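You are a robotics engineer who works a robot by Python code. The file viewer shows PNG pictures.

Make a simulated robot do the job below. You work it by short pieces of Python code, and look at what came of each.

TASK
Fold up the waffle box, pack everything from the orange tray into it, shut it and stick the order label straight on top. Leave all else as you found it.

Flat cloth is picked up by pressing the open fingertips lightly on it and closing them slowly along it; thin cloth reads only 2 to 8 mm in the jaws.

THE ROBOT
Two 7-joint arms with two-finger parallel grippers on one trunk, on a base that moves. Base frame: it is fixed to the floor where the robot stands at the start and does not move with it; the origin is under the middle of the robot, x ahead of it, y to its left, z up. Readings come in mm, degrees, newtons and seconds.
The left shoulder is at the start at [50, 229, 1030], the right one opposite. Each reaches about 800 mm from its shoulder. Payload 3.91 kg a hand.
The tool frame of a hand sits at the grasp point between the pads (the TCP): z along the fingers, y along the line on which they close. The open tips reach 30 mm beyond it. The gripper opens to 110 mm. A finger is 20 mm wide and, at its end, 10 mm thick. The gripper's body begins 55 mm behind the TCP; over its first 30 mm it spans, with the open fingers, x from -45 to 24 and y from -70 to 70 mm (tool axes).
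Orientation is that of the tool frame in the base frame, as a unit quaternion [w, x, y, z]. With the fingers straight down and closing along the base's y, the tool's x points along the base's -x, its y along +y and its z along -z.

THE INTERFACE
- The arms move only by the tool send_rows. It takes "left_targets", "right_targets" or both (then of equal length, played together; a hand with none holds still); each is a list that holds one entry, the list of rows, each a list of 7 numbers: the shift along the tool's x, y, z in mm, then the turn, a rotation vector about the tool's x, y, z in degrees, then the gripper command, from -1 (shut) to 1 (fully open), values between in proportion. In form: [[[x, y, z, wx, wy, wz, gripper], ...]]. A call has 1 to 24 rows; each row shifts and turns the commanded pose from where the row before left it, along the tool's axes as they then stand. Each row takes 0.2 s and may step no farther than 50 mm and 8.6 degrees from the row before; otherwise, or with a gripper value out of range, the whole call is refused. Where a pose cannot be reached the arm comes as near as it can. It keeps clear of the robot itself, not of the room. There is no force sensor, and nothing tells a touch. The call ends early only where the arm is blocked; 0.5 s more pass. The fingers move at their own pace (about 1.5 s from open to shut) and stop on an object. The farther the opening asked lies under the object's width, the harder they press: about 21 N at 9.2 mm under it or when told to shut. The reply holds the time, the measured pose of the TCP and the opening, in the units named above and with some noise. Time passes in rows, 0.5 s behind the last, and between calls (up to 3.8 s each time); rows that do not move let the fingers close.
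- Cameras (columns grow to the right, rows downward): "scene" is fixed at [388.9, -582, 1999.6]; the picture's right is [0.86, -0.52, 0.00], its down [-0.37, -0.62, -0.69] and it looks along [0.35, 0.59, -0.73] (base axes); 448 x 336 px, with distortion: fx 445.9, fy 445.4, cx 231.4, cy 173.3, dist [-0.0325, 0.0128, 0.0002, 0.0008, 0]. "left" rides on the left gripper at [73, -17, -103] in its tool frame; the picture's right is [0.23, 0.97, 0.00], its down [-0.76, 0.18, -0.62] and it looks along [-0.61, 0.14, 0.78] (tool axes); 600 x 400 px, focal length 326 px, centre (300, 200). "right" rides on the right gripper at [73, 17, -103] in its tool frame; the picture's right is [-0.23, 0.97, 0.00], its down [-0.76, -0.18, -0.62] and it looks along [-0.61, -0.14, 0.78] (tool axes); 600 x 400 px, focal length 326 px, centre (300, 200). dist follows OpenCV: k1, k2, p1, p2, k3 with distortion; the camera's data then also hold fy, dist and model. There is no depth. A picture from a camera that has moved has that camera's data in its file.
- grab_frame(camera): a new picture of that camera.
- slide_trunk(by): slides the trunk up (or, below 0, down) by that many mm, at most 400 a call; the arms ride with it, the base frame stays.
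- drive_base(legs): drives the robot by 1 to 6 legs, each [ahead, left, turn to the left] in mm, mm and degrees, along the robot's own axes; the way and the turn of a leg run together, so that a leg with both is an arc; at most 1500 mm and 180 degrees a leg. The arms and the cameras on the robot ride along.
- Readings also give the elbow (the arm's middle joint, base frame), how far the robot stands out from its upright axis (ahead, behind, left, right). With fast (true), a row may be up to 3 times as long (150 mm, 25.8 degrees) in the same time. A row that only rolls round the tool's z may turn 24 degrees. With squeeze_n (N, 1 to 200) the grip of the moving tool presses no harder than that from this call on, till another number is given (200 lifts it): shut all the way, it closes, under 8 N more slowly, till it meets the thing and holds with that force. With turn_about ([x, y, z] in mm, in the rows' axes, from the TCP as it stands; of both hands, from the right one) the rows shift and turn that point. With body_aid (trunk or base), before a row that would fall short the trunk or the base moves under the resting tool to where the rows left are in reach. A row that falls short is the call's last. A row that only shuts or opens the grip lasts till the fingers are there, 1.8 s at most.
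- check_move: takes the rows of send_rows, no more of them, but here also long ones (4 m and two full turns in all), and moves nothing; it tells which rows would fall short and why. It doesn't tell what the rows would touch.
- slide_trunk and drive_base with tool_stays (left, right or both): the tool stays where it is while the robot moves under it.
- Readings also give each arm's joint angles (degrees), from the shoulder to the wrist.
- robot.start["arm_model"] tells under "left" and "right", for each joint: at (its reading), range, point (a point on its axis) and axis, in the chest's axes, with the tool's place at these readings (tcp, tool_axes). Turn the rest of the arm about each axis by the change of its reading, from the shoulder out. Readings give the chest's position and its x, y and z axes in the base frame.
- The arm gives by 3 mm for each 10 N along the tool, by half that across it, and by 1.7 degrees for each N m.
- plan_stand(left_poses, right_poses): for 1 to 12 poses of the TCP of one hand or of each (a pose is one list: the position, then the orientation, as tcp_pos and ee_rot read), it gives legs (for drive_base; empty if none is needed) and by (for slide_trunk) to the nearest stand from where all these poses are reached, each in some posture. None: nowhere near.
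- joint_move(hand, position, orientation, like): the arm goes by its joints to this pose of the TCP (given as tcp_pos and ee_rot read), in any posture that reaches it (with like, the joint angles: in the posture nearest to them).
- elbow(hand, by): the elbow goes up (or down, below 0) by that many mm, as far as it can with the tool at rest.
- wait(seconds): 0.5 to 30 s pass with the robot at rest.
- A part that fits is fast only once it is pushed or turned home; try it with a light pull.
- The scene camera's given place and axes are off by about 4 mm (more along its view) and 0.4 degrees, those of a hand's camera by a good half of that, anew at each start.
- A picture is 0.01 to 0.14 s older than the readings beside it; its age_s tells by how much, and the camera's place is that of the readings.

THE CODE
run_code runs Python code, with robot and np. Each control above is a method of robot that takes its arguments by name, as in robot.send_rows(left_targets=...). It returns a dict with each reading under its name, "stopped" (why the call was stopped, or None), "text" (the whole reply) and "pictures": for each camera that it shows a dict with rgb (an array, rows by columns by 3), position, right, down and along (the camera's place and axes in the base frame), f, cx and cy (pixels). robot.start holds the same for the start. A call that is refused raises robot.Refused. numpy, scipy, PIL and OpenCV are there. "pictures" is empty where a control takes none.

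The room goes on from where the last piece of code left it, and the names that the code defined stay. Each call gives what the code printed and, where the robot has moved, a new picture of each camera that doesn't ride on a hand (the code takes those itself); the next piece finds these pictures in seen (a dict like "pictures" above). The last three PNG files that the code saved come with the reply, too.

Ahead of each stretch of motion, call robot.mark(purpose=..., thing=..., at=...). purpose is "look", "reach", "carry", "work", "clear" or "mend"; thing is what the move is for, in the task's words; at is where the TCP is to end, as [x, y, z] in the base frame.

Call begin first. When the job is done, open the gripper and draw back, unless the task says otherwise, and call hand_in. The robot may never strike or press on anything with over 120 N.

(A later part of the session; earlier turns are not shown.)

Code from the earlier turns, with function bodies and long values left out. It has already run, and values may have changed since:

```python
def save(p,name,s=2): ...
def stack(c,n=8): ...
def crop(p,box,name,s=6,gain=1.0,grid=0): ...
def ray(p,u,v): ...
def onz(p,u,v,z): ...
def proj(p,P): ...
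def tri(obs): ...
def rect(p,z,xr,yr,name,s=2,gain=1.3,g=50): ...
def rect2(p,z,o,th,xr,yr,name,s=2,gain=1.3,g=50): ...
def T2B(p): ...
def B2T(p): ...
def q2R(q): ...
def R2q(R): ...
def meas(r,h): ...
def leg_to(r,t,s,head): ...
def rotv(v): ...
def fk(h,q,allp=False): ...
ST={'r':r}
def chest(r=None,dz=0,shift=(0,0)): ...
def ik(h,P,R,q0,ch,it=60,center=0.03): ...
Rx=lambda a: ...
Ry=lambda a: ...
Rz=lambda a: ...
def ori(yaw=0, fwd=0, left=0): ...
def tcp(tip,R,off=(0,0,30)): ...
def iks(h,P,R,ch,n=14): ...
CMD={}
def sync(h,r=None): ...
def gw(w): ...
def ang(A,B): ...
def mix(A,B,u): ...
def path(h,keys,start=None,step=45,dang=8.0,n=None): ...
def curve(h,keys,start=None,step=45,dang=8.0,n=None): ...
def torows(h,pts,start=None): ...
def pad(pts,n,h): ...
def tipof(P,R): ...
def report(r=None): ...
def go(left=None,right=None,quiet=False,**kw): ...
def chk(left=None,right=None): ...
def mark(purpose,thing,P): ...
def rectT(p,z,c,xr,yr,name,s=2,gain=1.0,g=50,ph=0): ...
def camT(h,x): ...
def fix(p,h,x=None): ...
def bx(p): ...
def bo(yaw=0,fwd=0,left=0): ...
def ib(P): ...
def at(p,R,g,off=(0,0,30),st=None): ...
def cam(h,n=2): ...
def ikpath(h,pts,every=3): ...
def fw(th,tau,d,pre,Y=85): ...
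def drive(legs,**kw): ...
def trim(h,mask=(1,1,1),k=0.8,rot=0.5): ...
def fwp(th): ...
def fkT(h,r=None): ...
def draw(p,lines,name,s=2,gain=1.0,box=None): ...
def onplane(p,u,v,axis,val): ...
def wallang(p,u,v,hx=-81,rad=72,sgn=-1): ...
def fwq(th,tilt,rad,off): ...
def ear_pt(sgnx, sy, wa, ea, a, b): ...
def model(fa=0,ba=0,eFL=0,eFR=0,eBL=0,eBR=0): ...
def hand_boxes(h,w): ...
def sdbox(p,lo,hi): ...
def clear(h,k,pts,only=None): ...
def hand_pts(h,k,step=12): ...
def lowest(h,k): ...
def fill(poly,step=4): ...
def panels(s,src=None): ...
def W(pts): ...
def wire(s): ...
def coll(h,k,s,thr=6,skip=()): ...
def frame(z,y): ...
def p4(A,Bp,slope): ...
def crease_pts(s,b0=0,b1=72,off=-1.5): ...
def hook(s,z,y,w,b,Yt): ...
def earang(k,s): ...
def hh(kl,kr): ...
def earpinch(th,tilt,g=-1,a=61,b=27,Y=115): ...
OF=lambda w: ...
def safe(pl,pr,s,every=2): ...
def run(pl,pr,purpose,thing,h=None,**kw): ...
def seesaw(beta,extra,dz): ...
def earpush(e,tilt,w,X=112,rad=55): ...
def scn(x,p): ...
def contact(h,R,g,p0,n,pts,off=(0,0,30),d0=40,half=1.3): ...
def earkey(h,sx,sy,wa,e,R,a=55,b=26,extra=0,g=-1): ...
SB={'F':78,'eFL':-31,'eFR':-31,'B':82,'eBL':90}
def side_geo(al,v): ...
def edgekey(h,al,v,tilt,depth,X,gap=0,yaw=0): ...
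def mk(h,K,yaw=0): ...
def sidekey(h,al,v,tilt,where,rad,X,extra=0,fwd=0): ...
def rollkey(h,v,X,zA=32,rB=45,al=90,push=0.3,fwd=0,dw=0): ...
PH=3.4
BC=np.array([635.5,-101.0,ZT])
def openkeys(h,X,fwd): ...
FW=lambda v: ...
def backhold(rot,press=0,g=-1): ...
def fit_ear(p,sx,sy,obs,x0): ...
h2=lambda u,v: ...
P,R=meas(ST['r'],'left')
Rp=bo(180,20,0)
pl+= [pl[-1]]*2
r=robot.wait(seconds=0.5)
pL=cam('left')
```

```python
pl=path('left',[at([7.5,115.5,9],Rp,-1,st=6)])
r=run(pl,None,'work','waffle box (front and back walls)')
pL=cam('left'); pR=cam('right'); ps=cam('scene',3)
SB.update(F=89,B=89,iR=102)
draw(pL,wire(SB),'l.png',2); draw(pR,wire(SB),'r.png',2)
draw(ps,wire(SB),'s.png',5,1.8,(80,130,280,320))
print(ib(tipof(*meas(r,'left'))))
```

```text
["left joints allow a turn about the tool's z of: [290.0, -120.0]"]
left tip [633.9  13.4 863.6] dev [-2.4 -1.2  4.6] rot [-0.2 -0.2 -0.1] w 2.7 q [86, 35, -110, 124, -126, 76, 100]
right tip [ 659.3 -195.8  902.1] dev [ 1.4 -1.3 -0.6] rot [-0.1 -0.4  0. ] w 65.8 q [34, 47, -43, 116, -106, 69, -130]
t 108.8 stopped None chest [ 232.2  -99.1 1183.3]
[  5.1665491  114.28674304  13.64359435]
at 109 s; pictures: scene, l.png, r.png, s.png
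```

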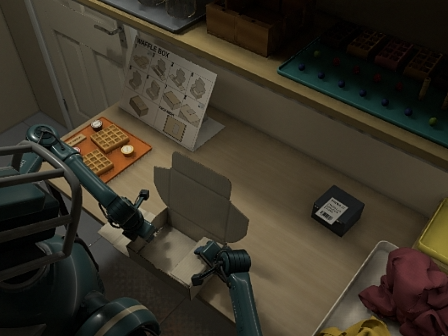

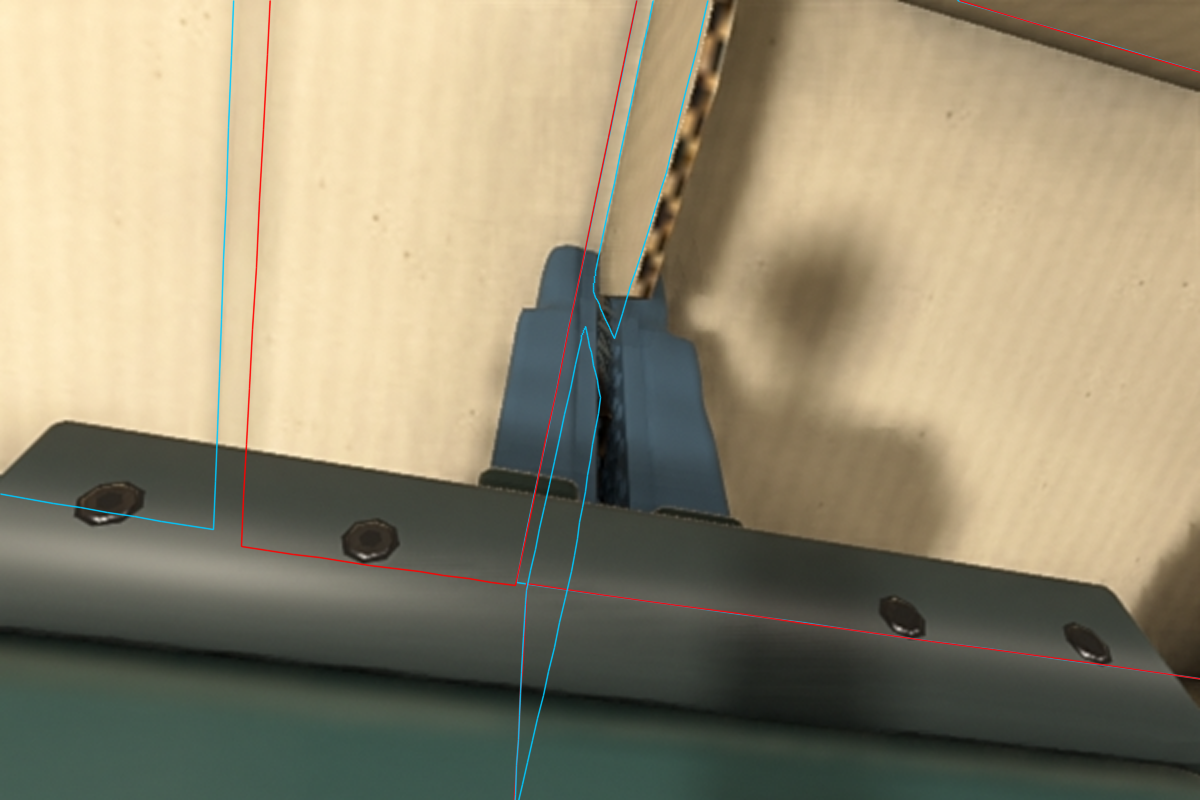

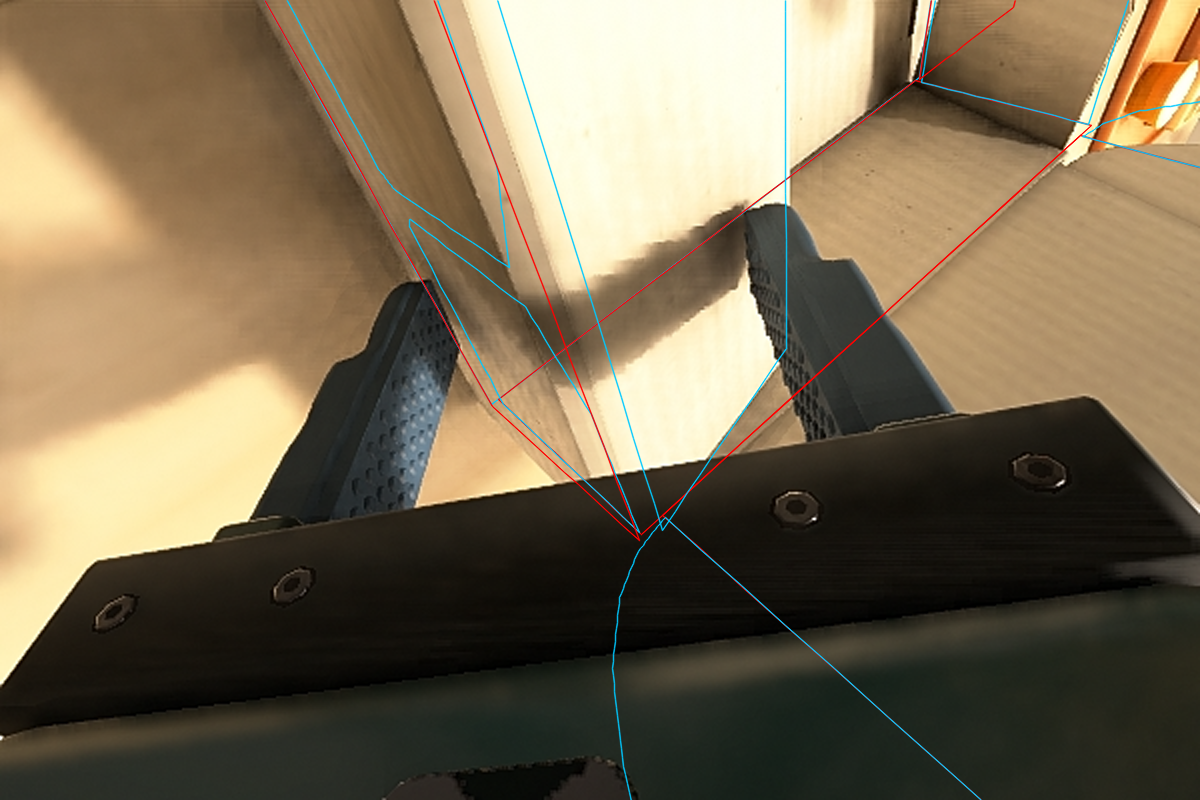

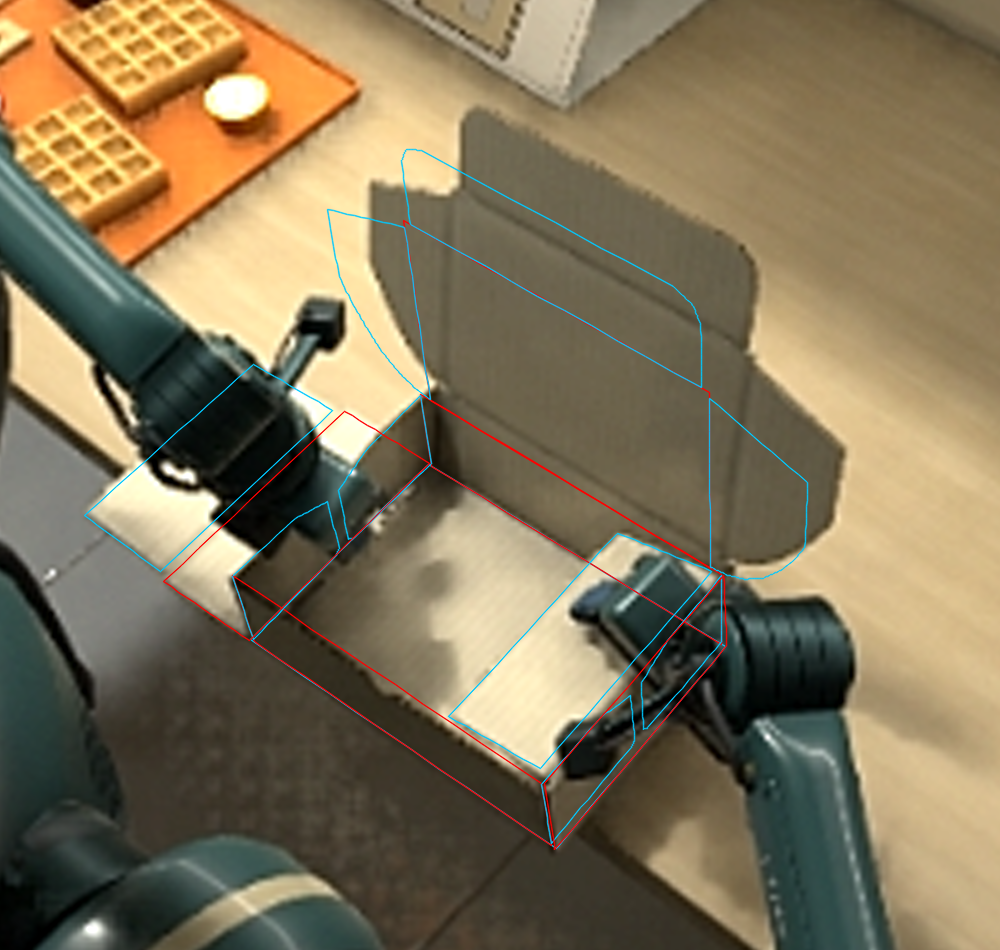

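```python
k0=(*CMD['left'],gw(12))
pl=[at([7.5,115.5,12],Rp,gw(12)),at([7.5,115.5,13],Rp,gw(12)),at([9.3,115.5,20],Rp,gw(12)),at([9.3,115.5,20],Rp,-1),at([9.3,115.5,20],Rp,-1)]
r=run(pl,None,'mend','waffle box (both left ears)',squeeze_n=12)
pL=cam('left'); ps=cam('scene',3)
SB.update(F=81,B=81,iR=102)
draw(pL,wire(SB),'l.png',2)
draw(ps,wire(SB),'s.png',5,1.8,(80,130,280,320))
print(ib(tipof(*meas(r,'left'))))
```

```text
["left joints allow a turn about the tool's z of: [290.0, -120.0]"]
left tip [634.9  14.3 871. ] dev [-3.  -0.5  1. ] rot [-0.   0.1 -0.2] w 2.8 q [87, 36, -109, 124, -124, 76, 99]
right tip [ 658.1 -193.6  903.4] dev [0.6 0.8 0.8] rot [0.  0.3 0.3] w 65.0 q [34, 46, -43, 116, -105, 70, -130]
t 111.0 stopped None chest [ 232.2  -98.8 1183.4]
[  6.23129556 115.14896173  20.98880212]
at 111 s; pictures: scene, l.png, s.png
```

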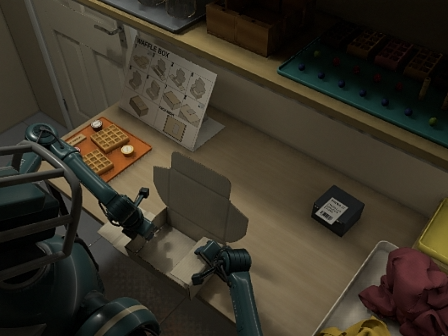

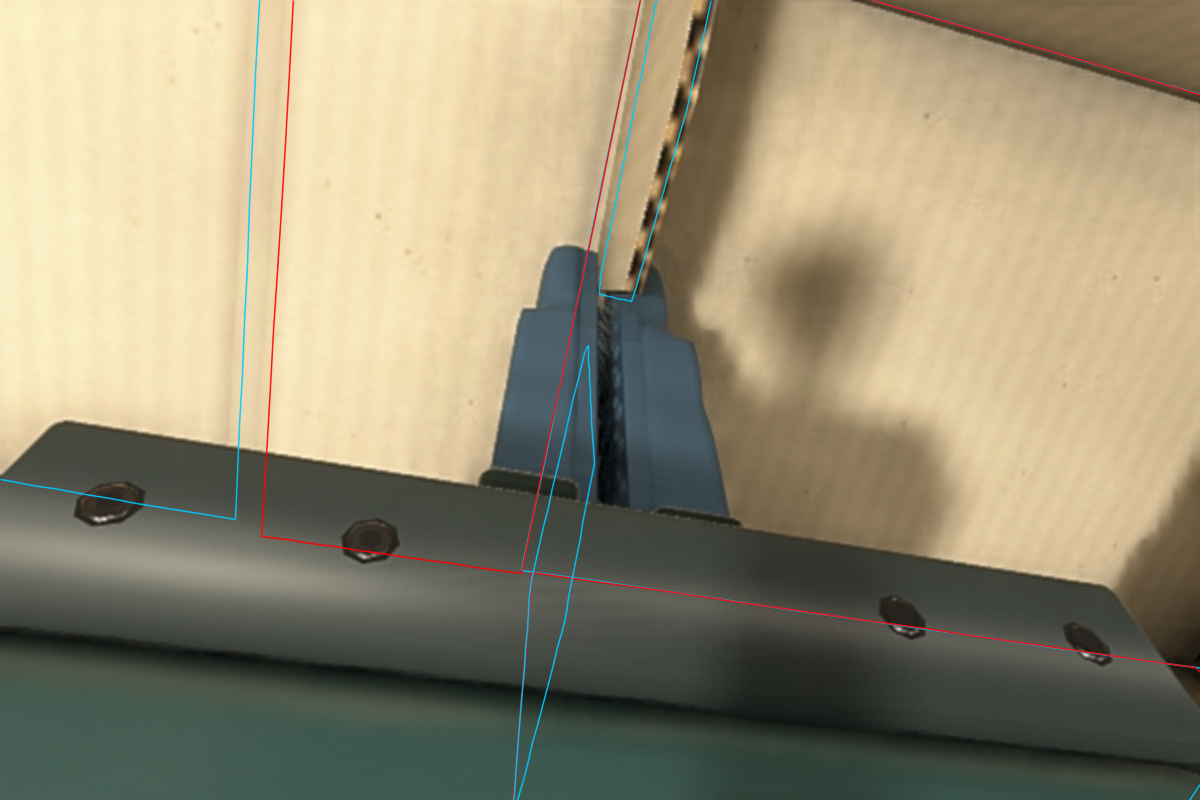

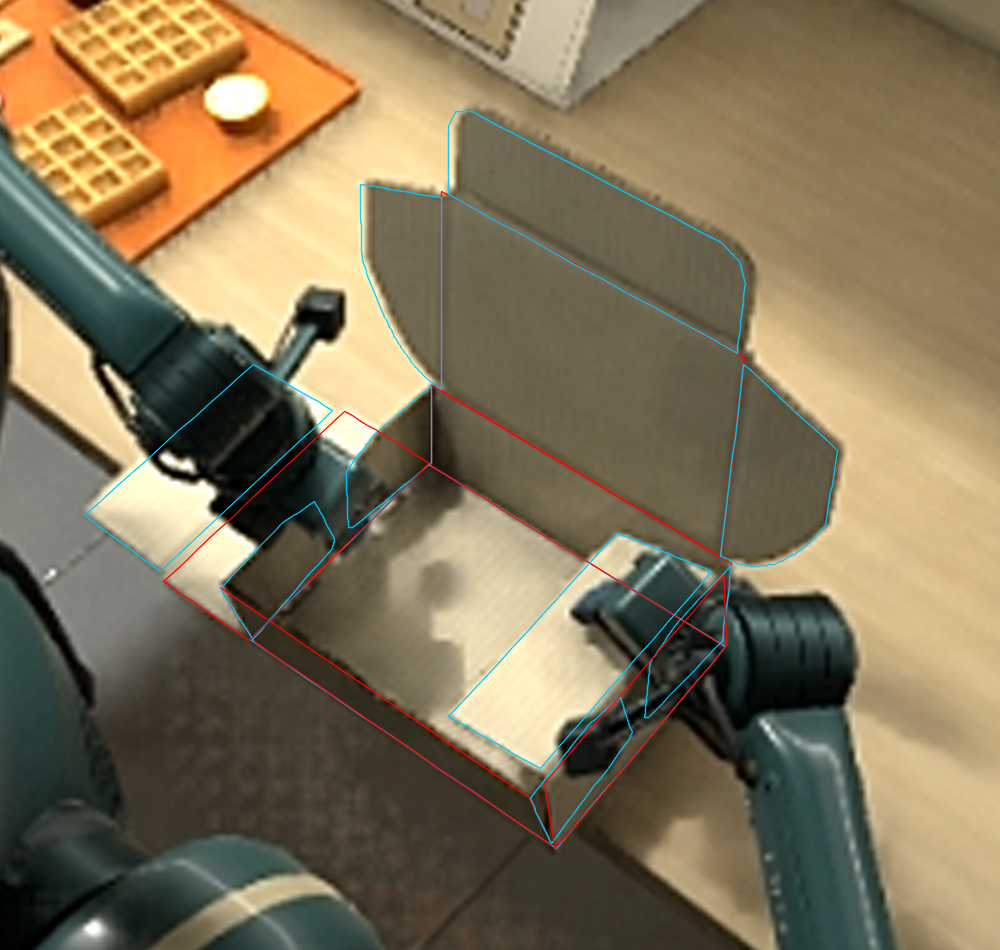

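```python
pr=[rollkey('right',94,17,fwd=FW(102))]
pl=[pl[-1]]*2+path('left',[at([8.8,115.5,7.5],Rp,-1,st=4.5)])
r=run(pl,pr,'work','waffle box (front and back walls)')
pL=cam('left'); pR=cam('right'); ps=cam('scene',3)
SB.update(F=89,B=89,iR=94)
draw(pL,wire(SB),'l.png',2); draw(pR,wire(SB),'r.png',2)
draw(ps,wire(SB),'s.png',5,1.8,(80,130,280,320))
print(ib(tipof(*meas(r,'left'))))
```

```text
["left joints allow a turn about the tool's z of: [290.0, -120.0]", "right joints allow a turn about the tool's z of: [330.0, -40.0]"]
left tip [636.7  12.1 864.3] dev [-0.7 -2.6  6.8] rot [-0.2  0.   0.2] w 3.1 q [86, 35, -109, 123, -125, 76, 99]
right tip [ 659.2 -194.9  905.4] dev [ 1.4 -0.4 -0.8] rot [ 0.3 -0.1 -0.1] w 68.3 q [32, 48, -40, 115, -101, 66, -134]
t 112.6 stopped None chest [ 231.9  -99.  1183.4]
[  7.90301538 112.87431052  14.30161604]
at 113 s; pictures: scene, l.png, r.png, s.png
```

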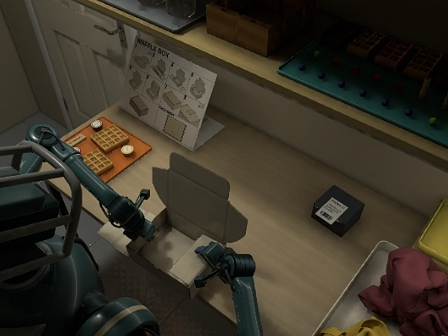

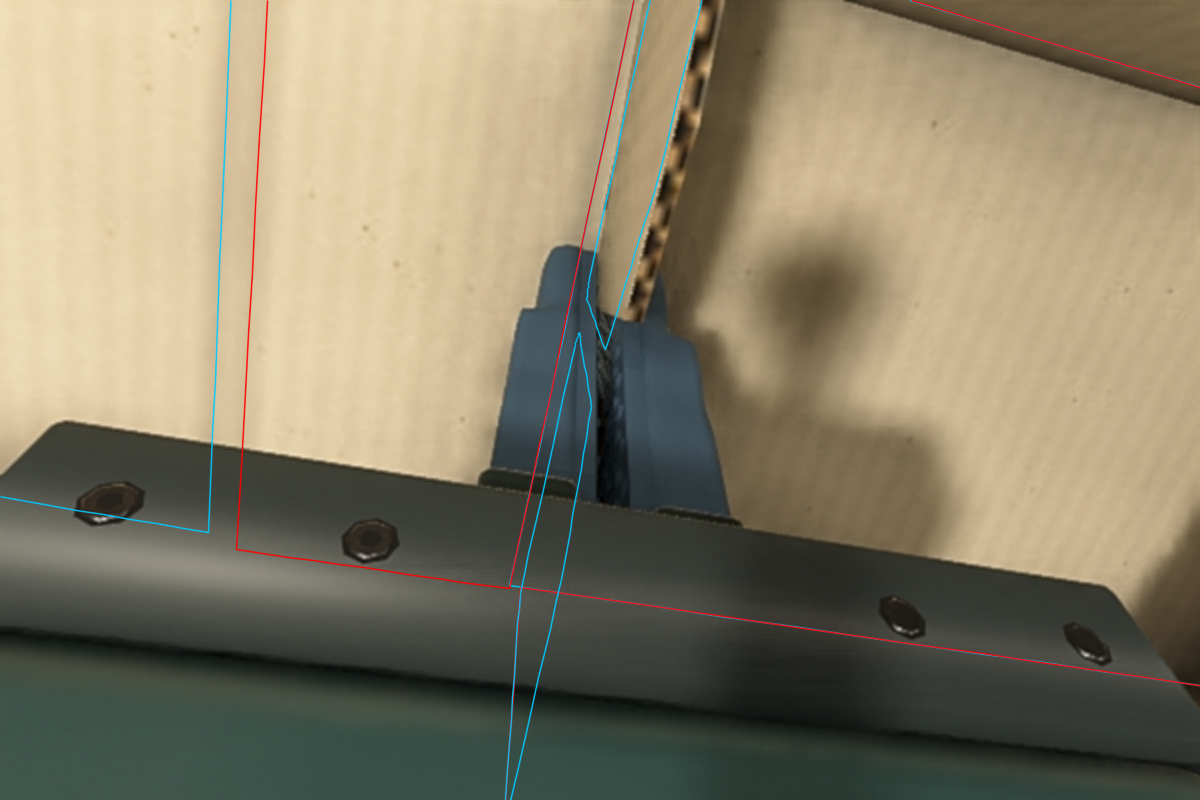

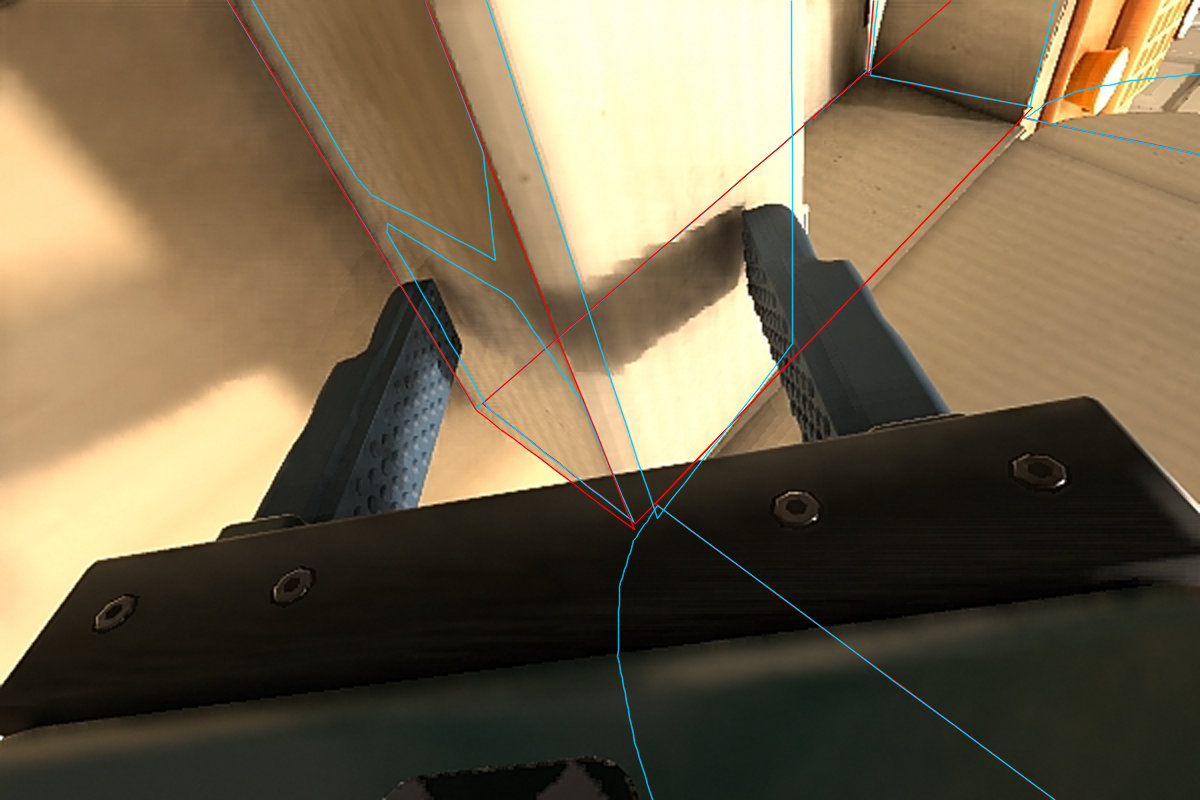

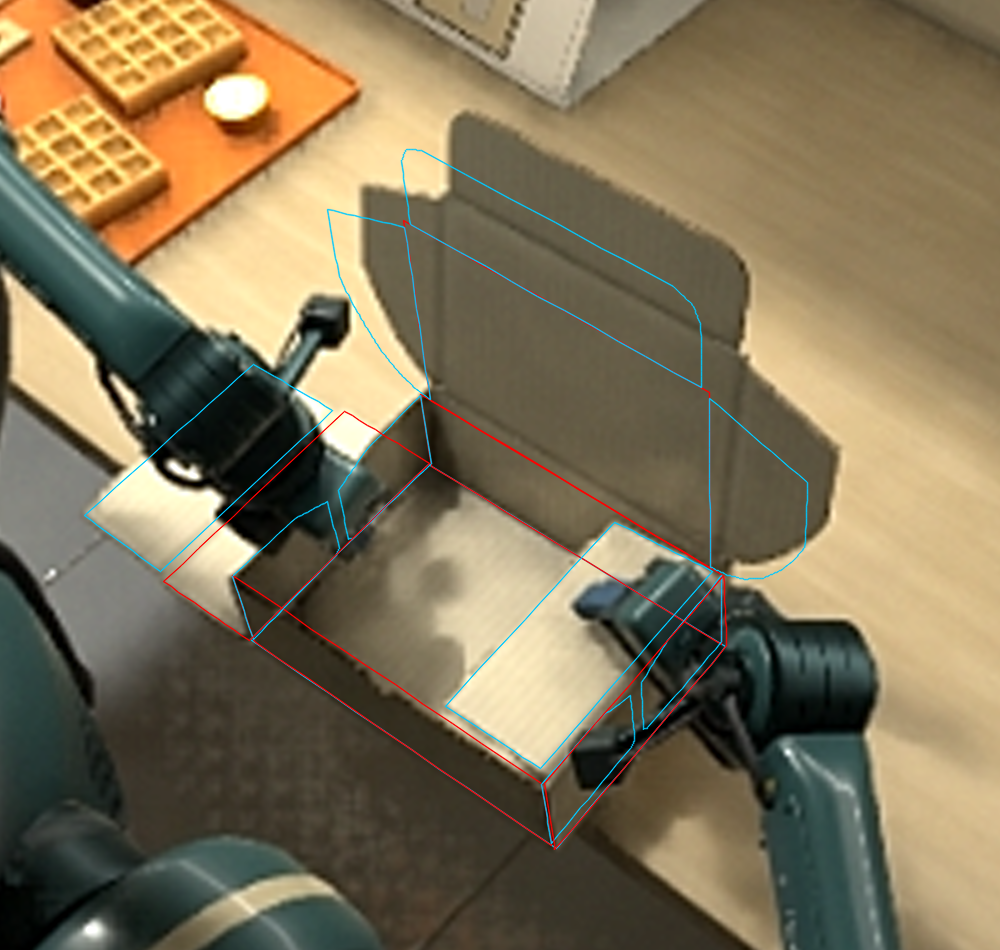

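```python
pl=[at([8.0,116,6.5],Rp,-1),at([7.5,116,6],Rp,-1)]
r=run(pl,None,'work','waffle box (front and back walls)',squeeze_n=5)
pL=cam('left'); pR=cam('right'); ps=cam('scene',3)
SB.update(F=88,B=88,iR=94)
draw(pL,wire(SB),'l.png',2); draw(pR,wire(SB),'r.png',2)
draw(ps,wire(SB),'s.png',5,1.8,(80,130,280,320))
print(ib(tipof(*meas(r,'left'))))
```

```text
["left joints allow a turn about the tool's z of: [290.0, -120.0]"]
left tip [636.   13.1 860.2] dev [-0.1 -2.1  4.2] rot [-0.1 -0.1  0.2] w 3.4 q [86, 35, -110, 123, -126, 76, 100]
right tip [ 659.2 -195.   905.1] dev [ 1.5 -0.6 -1.1] rot [ 0.3  0.1 -0.1] w 68.3 q [32, 48, -40, 115, -101, 66, -134]
t 113.2 stopped None chest [ 232.3  -99.  1183.3]
[  7.30304064 113.87316076  10.2289641 ]
at 113 s; pictures: scene, l.png, r.png, s.png
```

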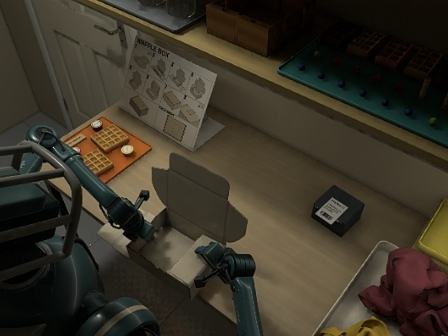

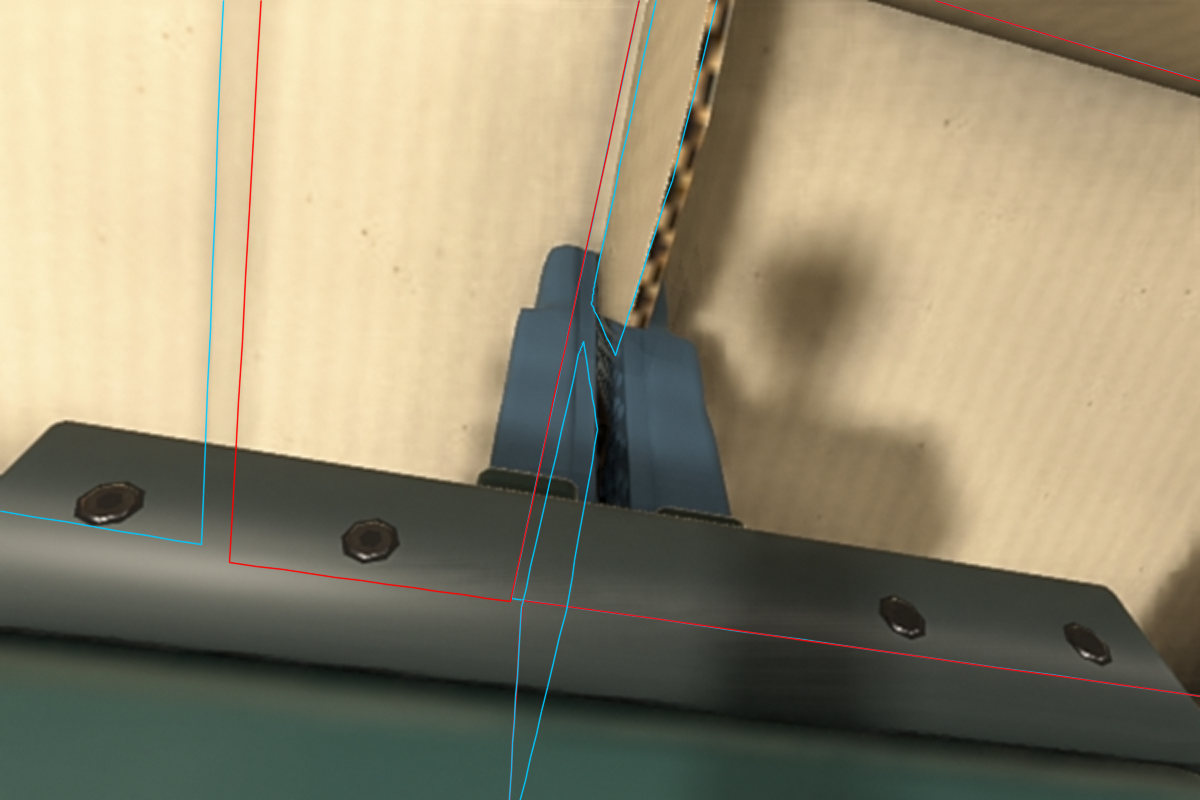

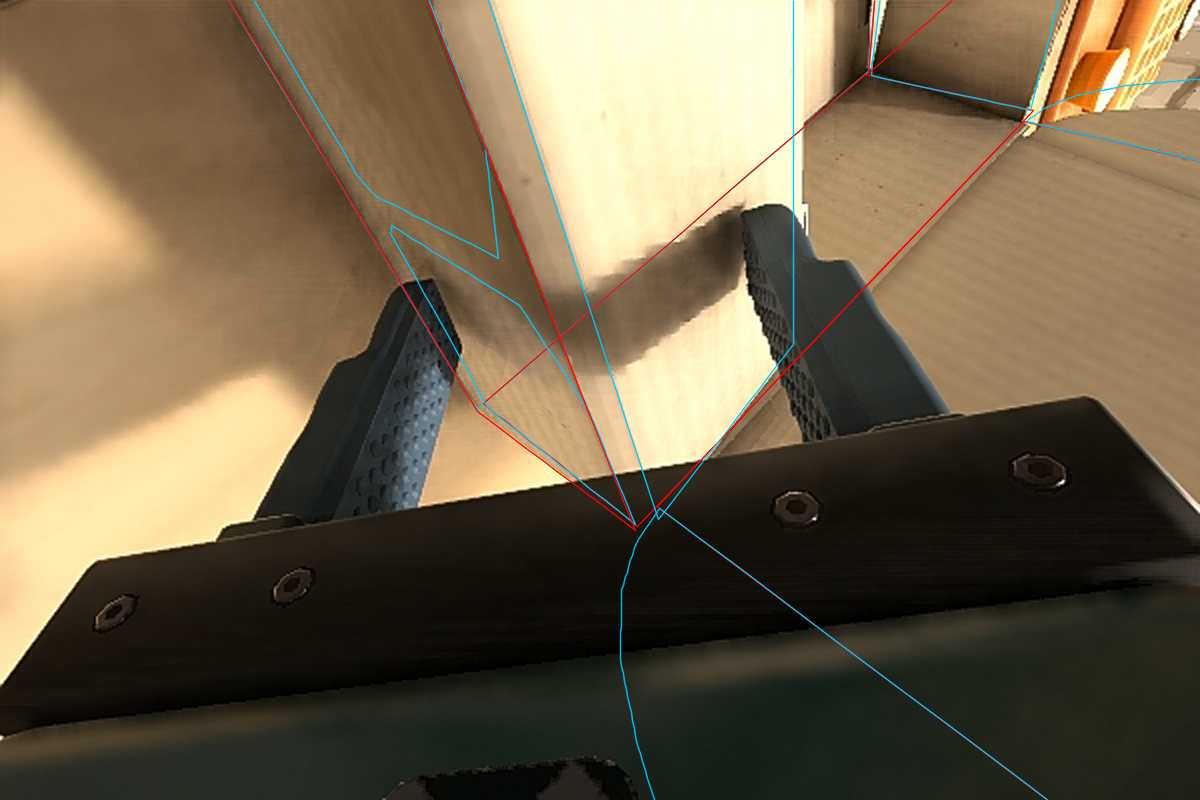

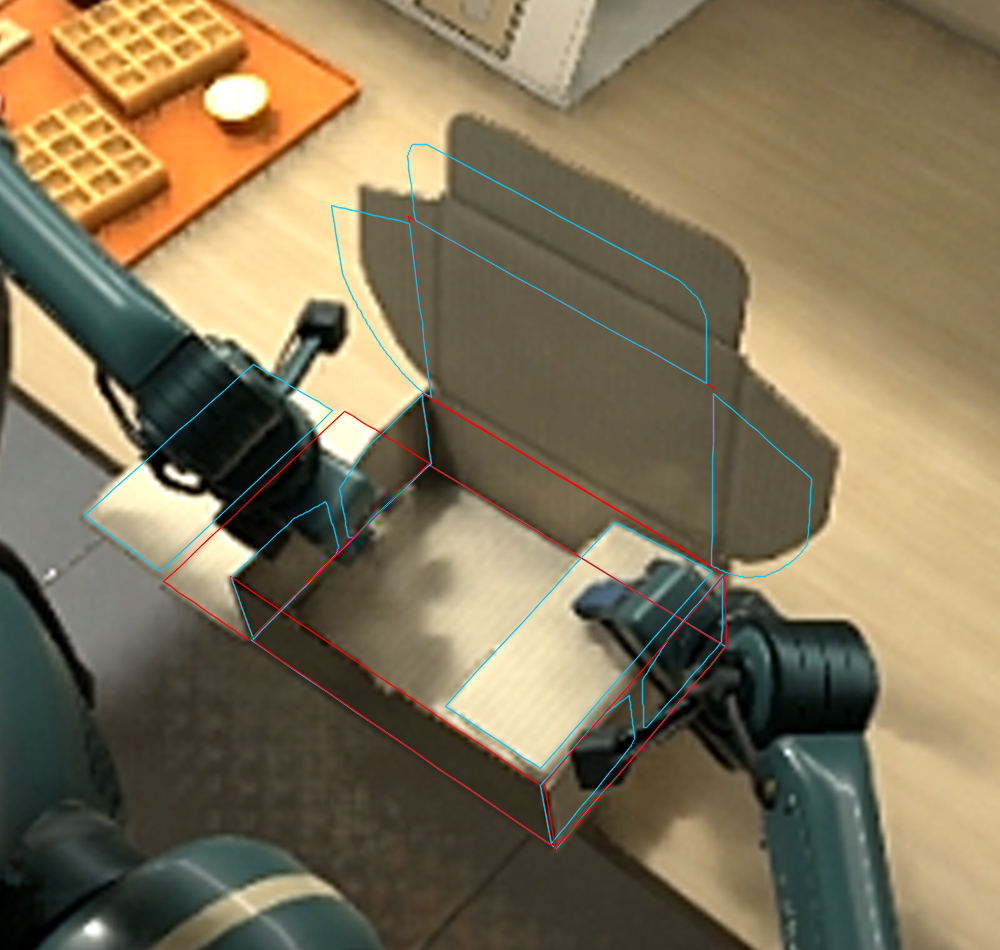

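```python
pl=[at([7.5,119,6.5],Rp,-1),at([7.5,119,6.5],Rp,-1),at([6.8,119.3,4.8],Rp,-1),at([6,119.5,3],Rp,-1)]
r=run(pl,None,'work','waffle box (front and back walls)',squeeze_n=7)
pL=cam('left'); pR=cam('right'); ps=cam('scene',3)
SB.update(F=89,B=86,iR=94)
draw(pL,wire(SB),'l.png',2); draw(pR,wire(SB),'r.png',2)
draw(ps,wire(SB),'s.png',5,1.8,(80,130,280,320))
print(ib(tipof(*meas(r,'left'))))
```

```text
["left joints allow a turn about the tool's z of: [290.0, -120.0]"]
left tip [633.2  17.  856. ] dev [-1.1 -1.8  3. ] rot [0.1 0.2 0.4] w 3.2 q [85, 35, -110, 123, -127, 76, 100]
right tip [ 659.4 -194.8  905.5] dev [ 1.6 -0.4 -0.7] rot [ 0.3 -0.1 -0.1] w 68.2 q [32, 48, -40, 115, -101, 66, -134]
t 114.3 stopped None chest [ 232.3  -99.  1183.4]
[  4.72278975 117.94135317   5.97738049]
at 114 s; pictures: scene, l.png, r.png, s.png
```

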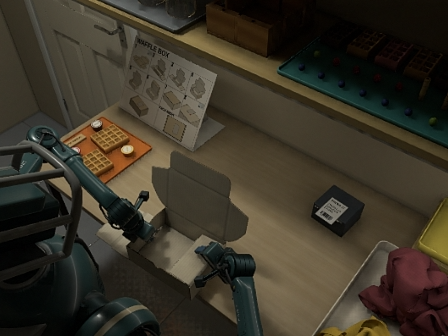

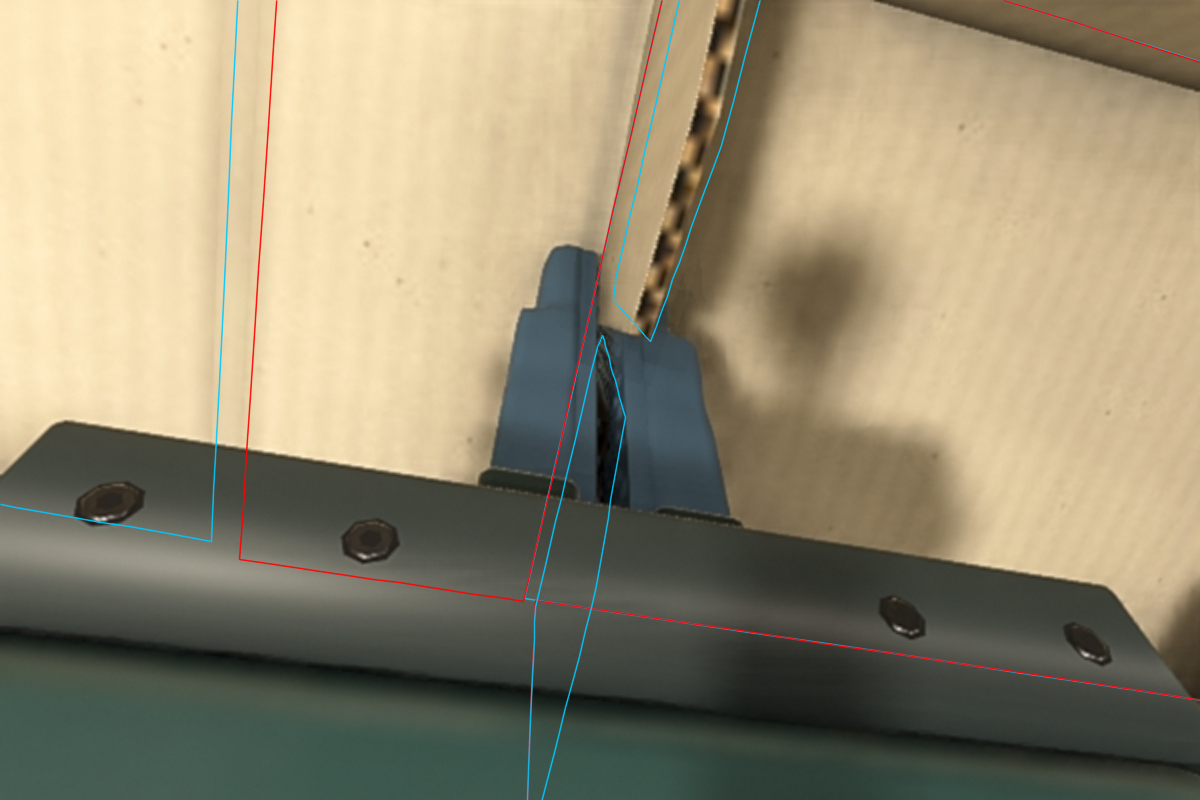

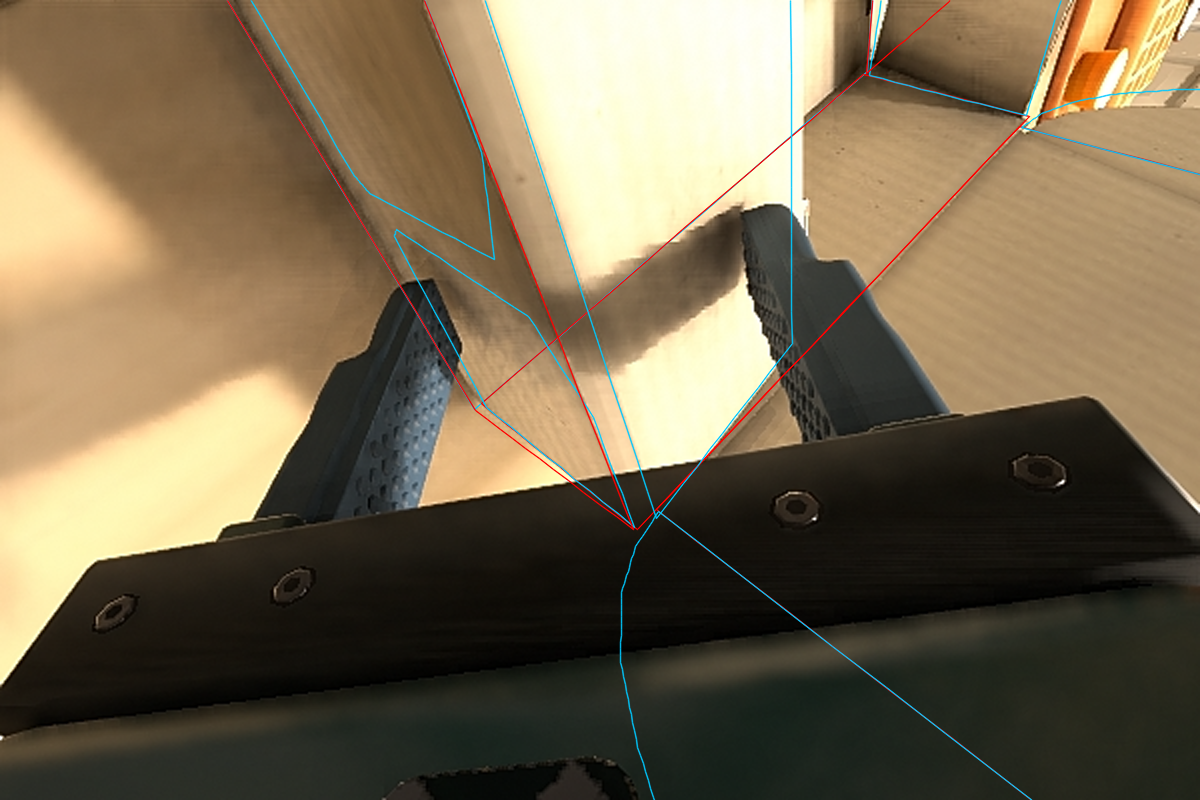

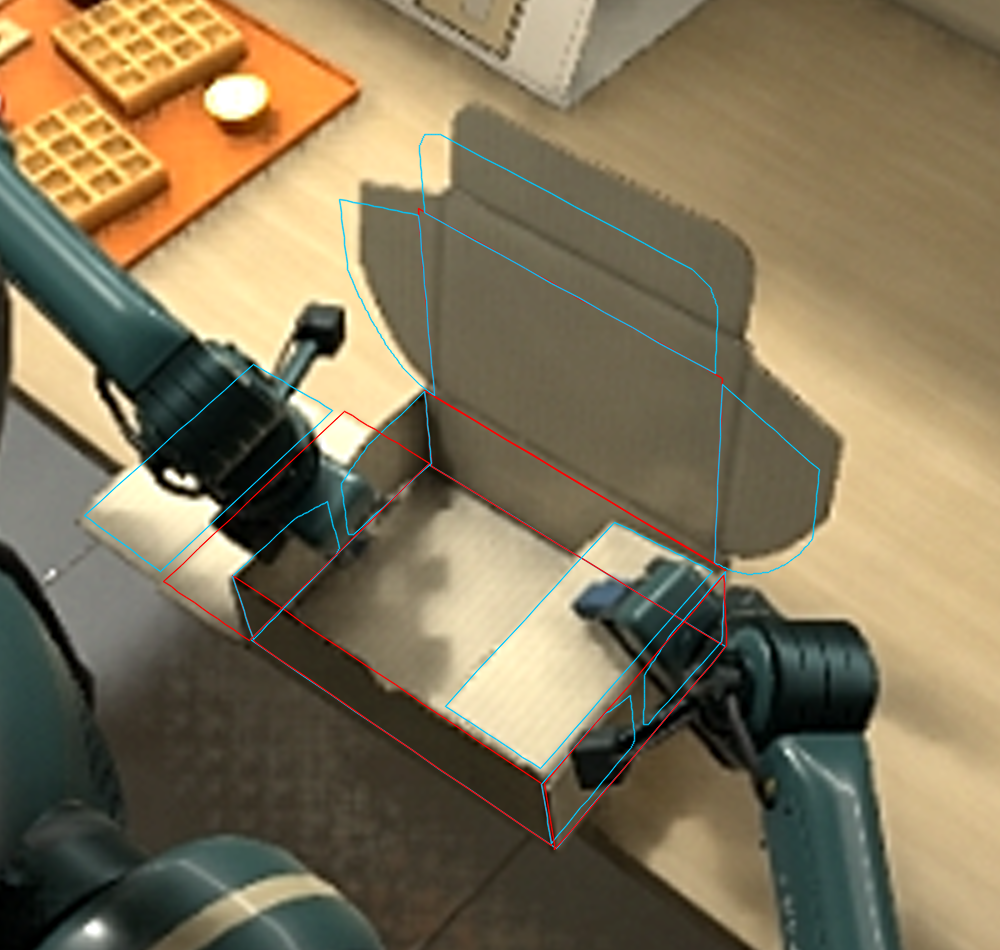

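```python
BC0,PH0=BC.copy(),PH
BC=BC0+Rz(PH0)@np.array([-2.2,2.5,0]); PH=4.5
SB.update(F=89,B=84,lid=-3.5)
draw(pL,wire(SB),'l.png',2); draw(pR,wire(SB),'r.png',2,0.8)
draw(ps,wire(SB),'s.png',5,1.8,(80,130,280,320))
for v in(94,102,113,125,140,155,170,180):
    k=rollkey('right',v,17,fwd=FW(v)); print(v,ib(tipof(k[0],k[1])).round(1),round((k[2]+1)*55,1),coll('right',k,dict(SB,iR=v,oR=90),thr=6))
```

```text
94 [ 16.5 -94.8  56.3] 68.4 {'eBR': {'f-': 3.9}, 'oR': {'f-': 1.7}, 'iR': {'f+': 1.8}}
102 [ 16.7 -94.6  52.7] 63.9 {'eBR': {'f-': 3.8}, 'oR': {'f-': 1.7}, 'iR': {'f+': 1.7}}
113 [ 16.8 -95.2  47.9] 57.2 {'eBR': {'f-': 3.7}, 'oR': {'f-': 1.6}, 'iR': {'f+': 1.6}}
125 [ 16.9 -96.8  43. ] 49.5 {'eBR': {'f-': 3.7}, 'oR': {'f-': 1.5}, 'iR': {'f+': 1.6}}
140 [  17.  -100.3   37.8] 39.2 {'eBR': {'f-': 3.8}, 'oR': {'f-': 1.4}, 'iR': {'f+': 1.6}}
155 [  17.  -105.    33.7] 28.2 {'eBR': {'f-': 3.9}, 'oR': {'f-': 1.2}, 'iR': {'f+': 1.5}}
170 [  17.  -110.5   31.8] 17.1 {'eBR': {'f-': 4.0}, 'oR': {'f-': 1.0}, 'iR': {'f+': 1.5}}
180 [  17.  -114.3   32. ] 9.3 {'eBR': {'f+': 5.3, 'f-': 4.0}, 'oR': {'f-': 1.0}, 'iR': {'f+': 1.3}}
at 114 s; pictures: l.png, r.png, s.png
```

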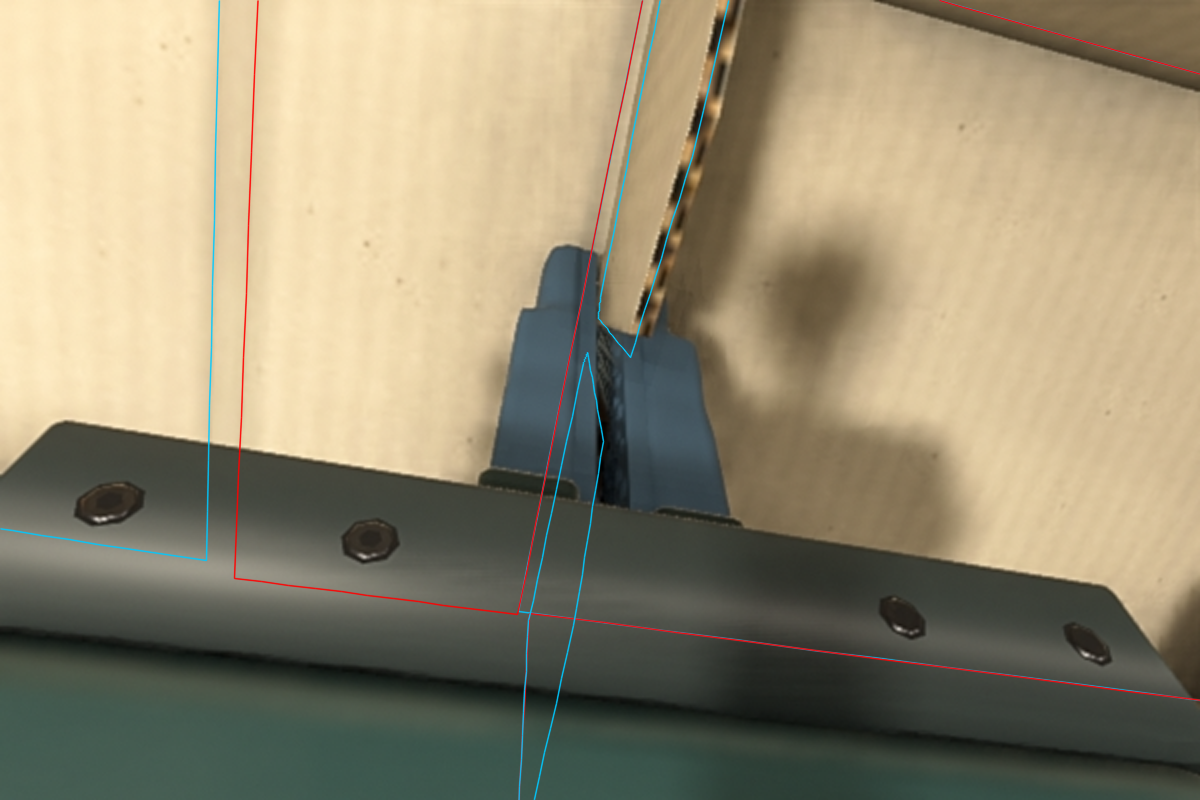

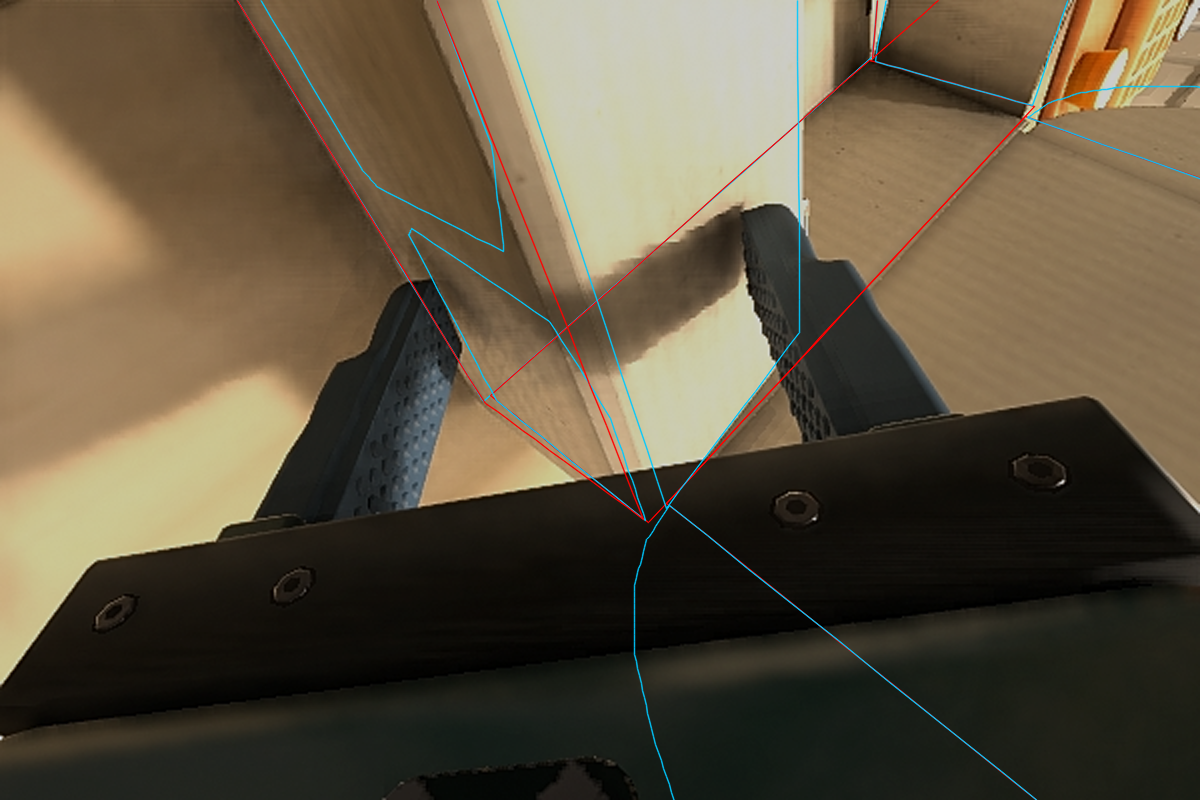

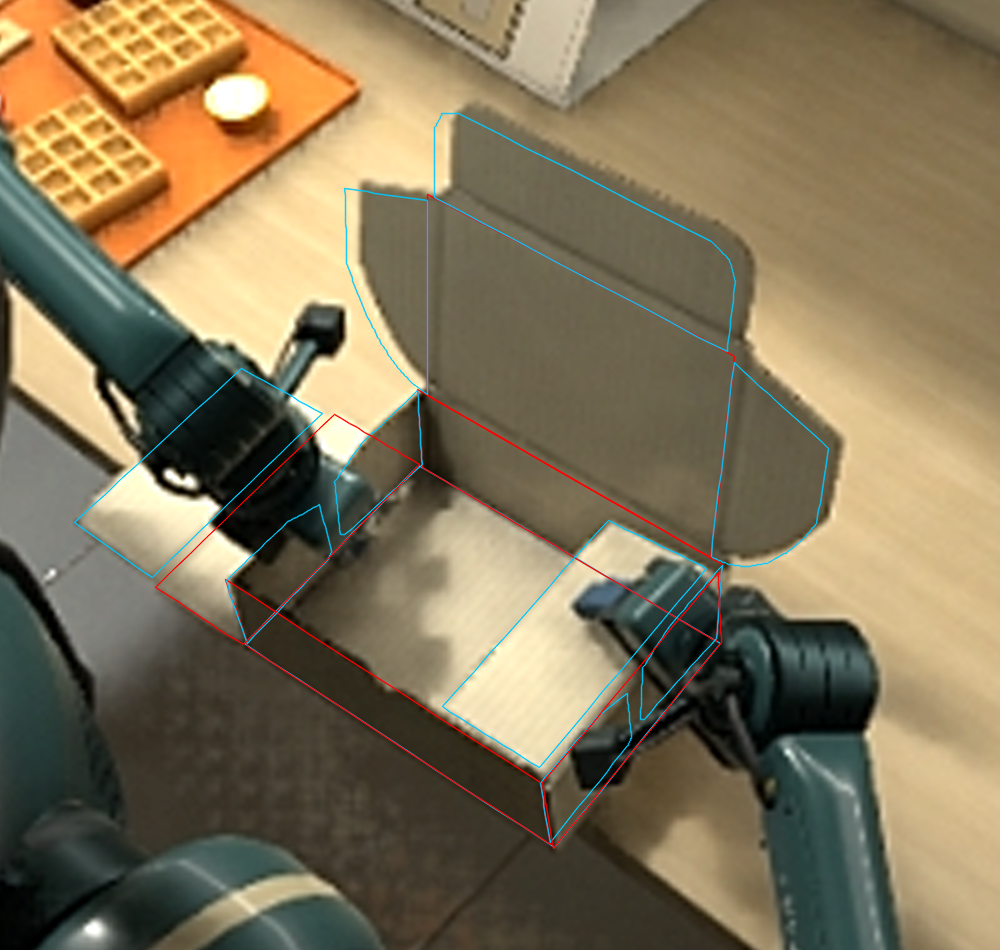

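```python
BC=BC0+Rz(PH0)@np.array([-1.8,1.3,0]); PH=4.4
pr=[rollkey('right',v,17,fwd=FW(v)) for v in(102,108,114,120)]
r=run(None,pr,'work','waffle box (right side wall)')
pL=cam('left'); pR=cam('right'); ps=cam('scene',3)
SB.update(F=89,B=84,lid=-1.5,iR=120,oR=90)
draw(pL,wire(SB),'l.png',2); draw(pR,wire(SB),'r.png',2,0.8)
draw(ps,wire(SB),'s.png',5,1.8,(80,130,280,320))
```

```text
["right joints allow a turn about the tool's z of: [320.0, -40.0]"]
left tip [633.   16.9 855.9] dev [-1.4 -1.8  2.9] rot [ 0.1 -0.   0.4] w 3.2 q [85, 35, -110, 123, -127, 76, 100]
right tip [ 660.5 -194.5  899.4] dev [ 2.6 -0.7  4.2] rot [ 0.8 -0.1  0. ] w 53.7 q [41, 43, -48, 114, -109, 79, -128]
t 115.5 stopped None chest [ 232.   -98.9 1183.5]
at 116 s; pictures: scene, l.png, r.png, s.png
```

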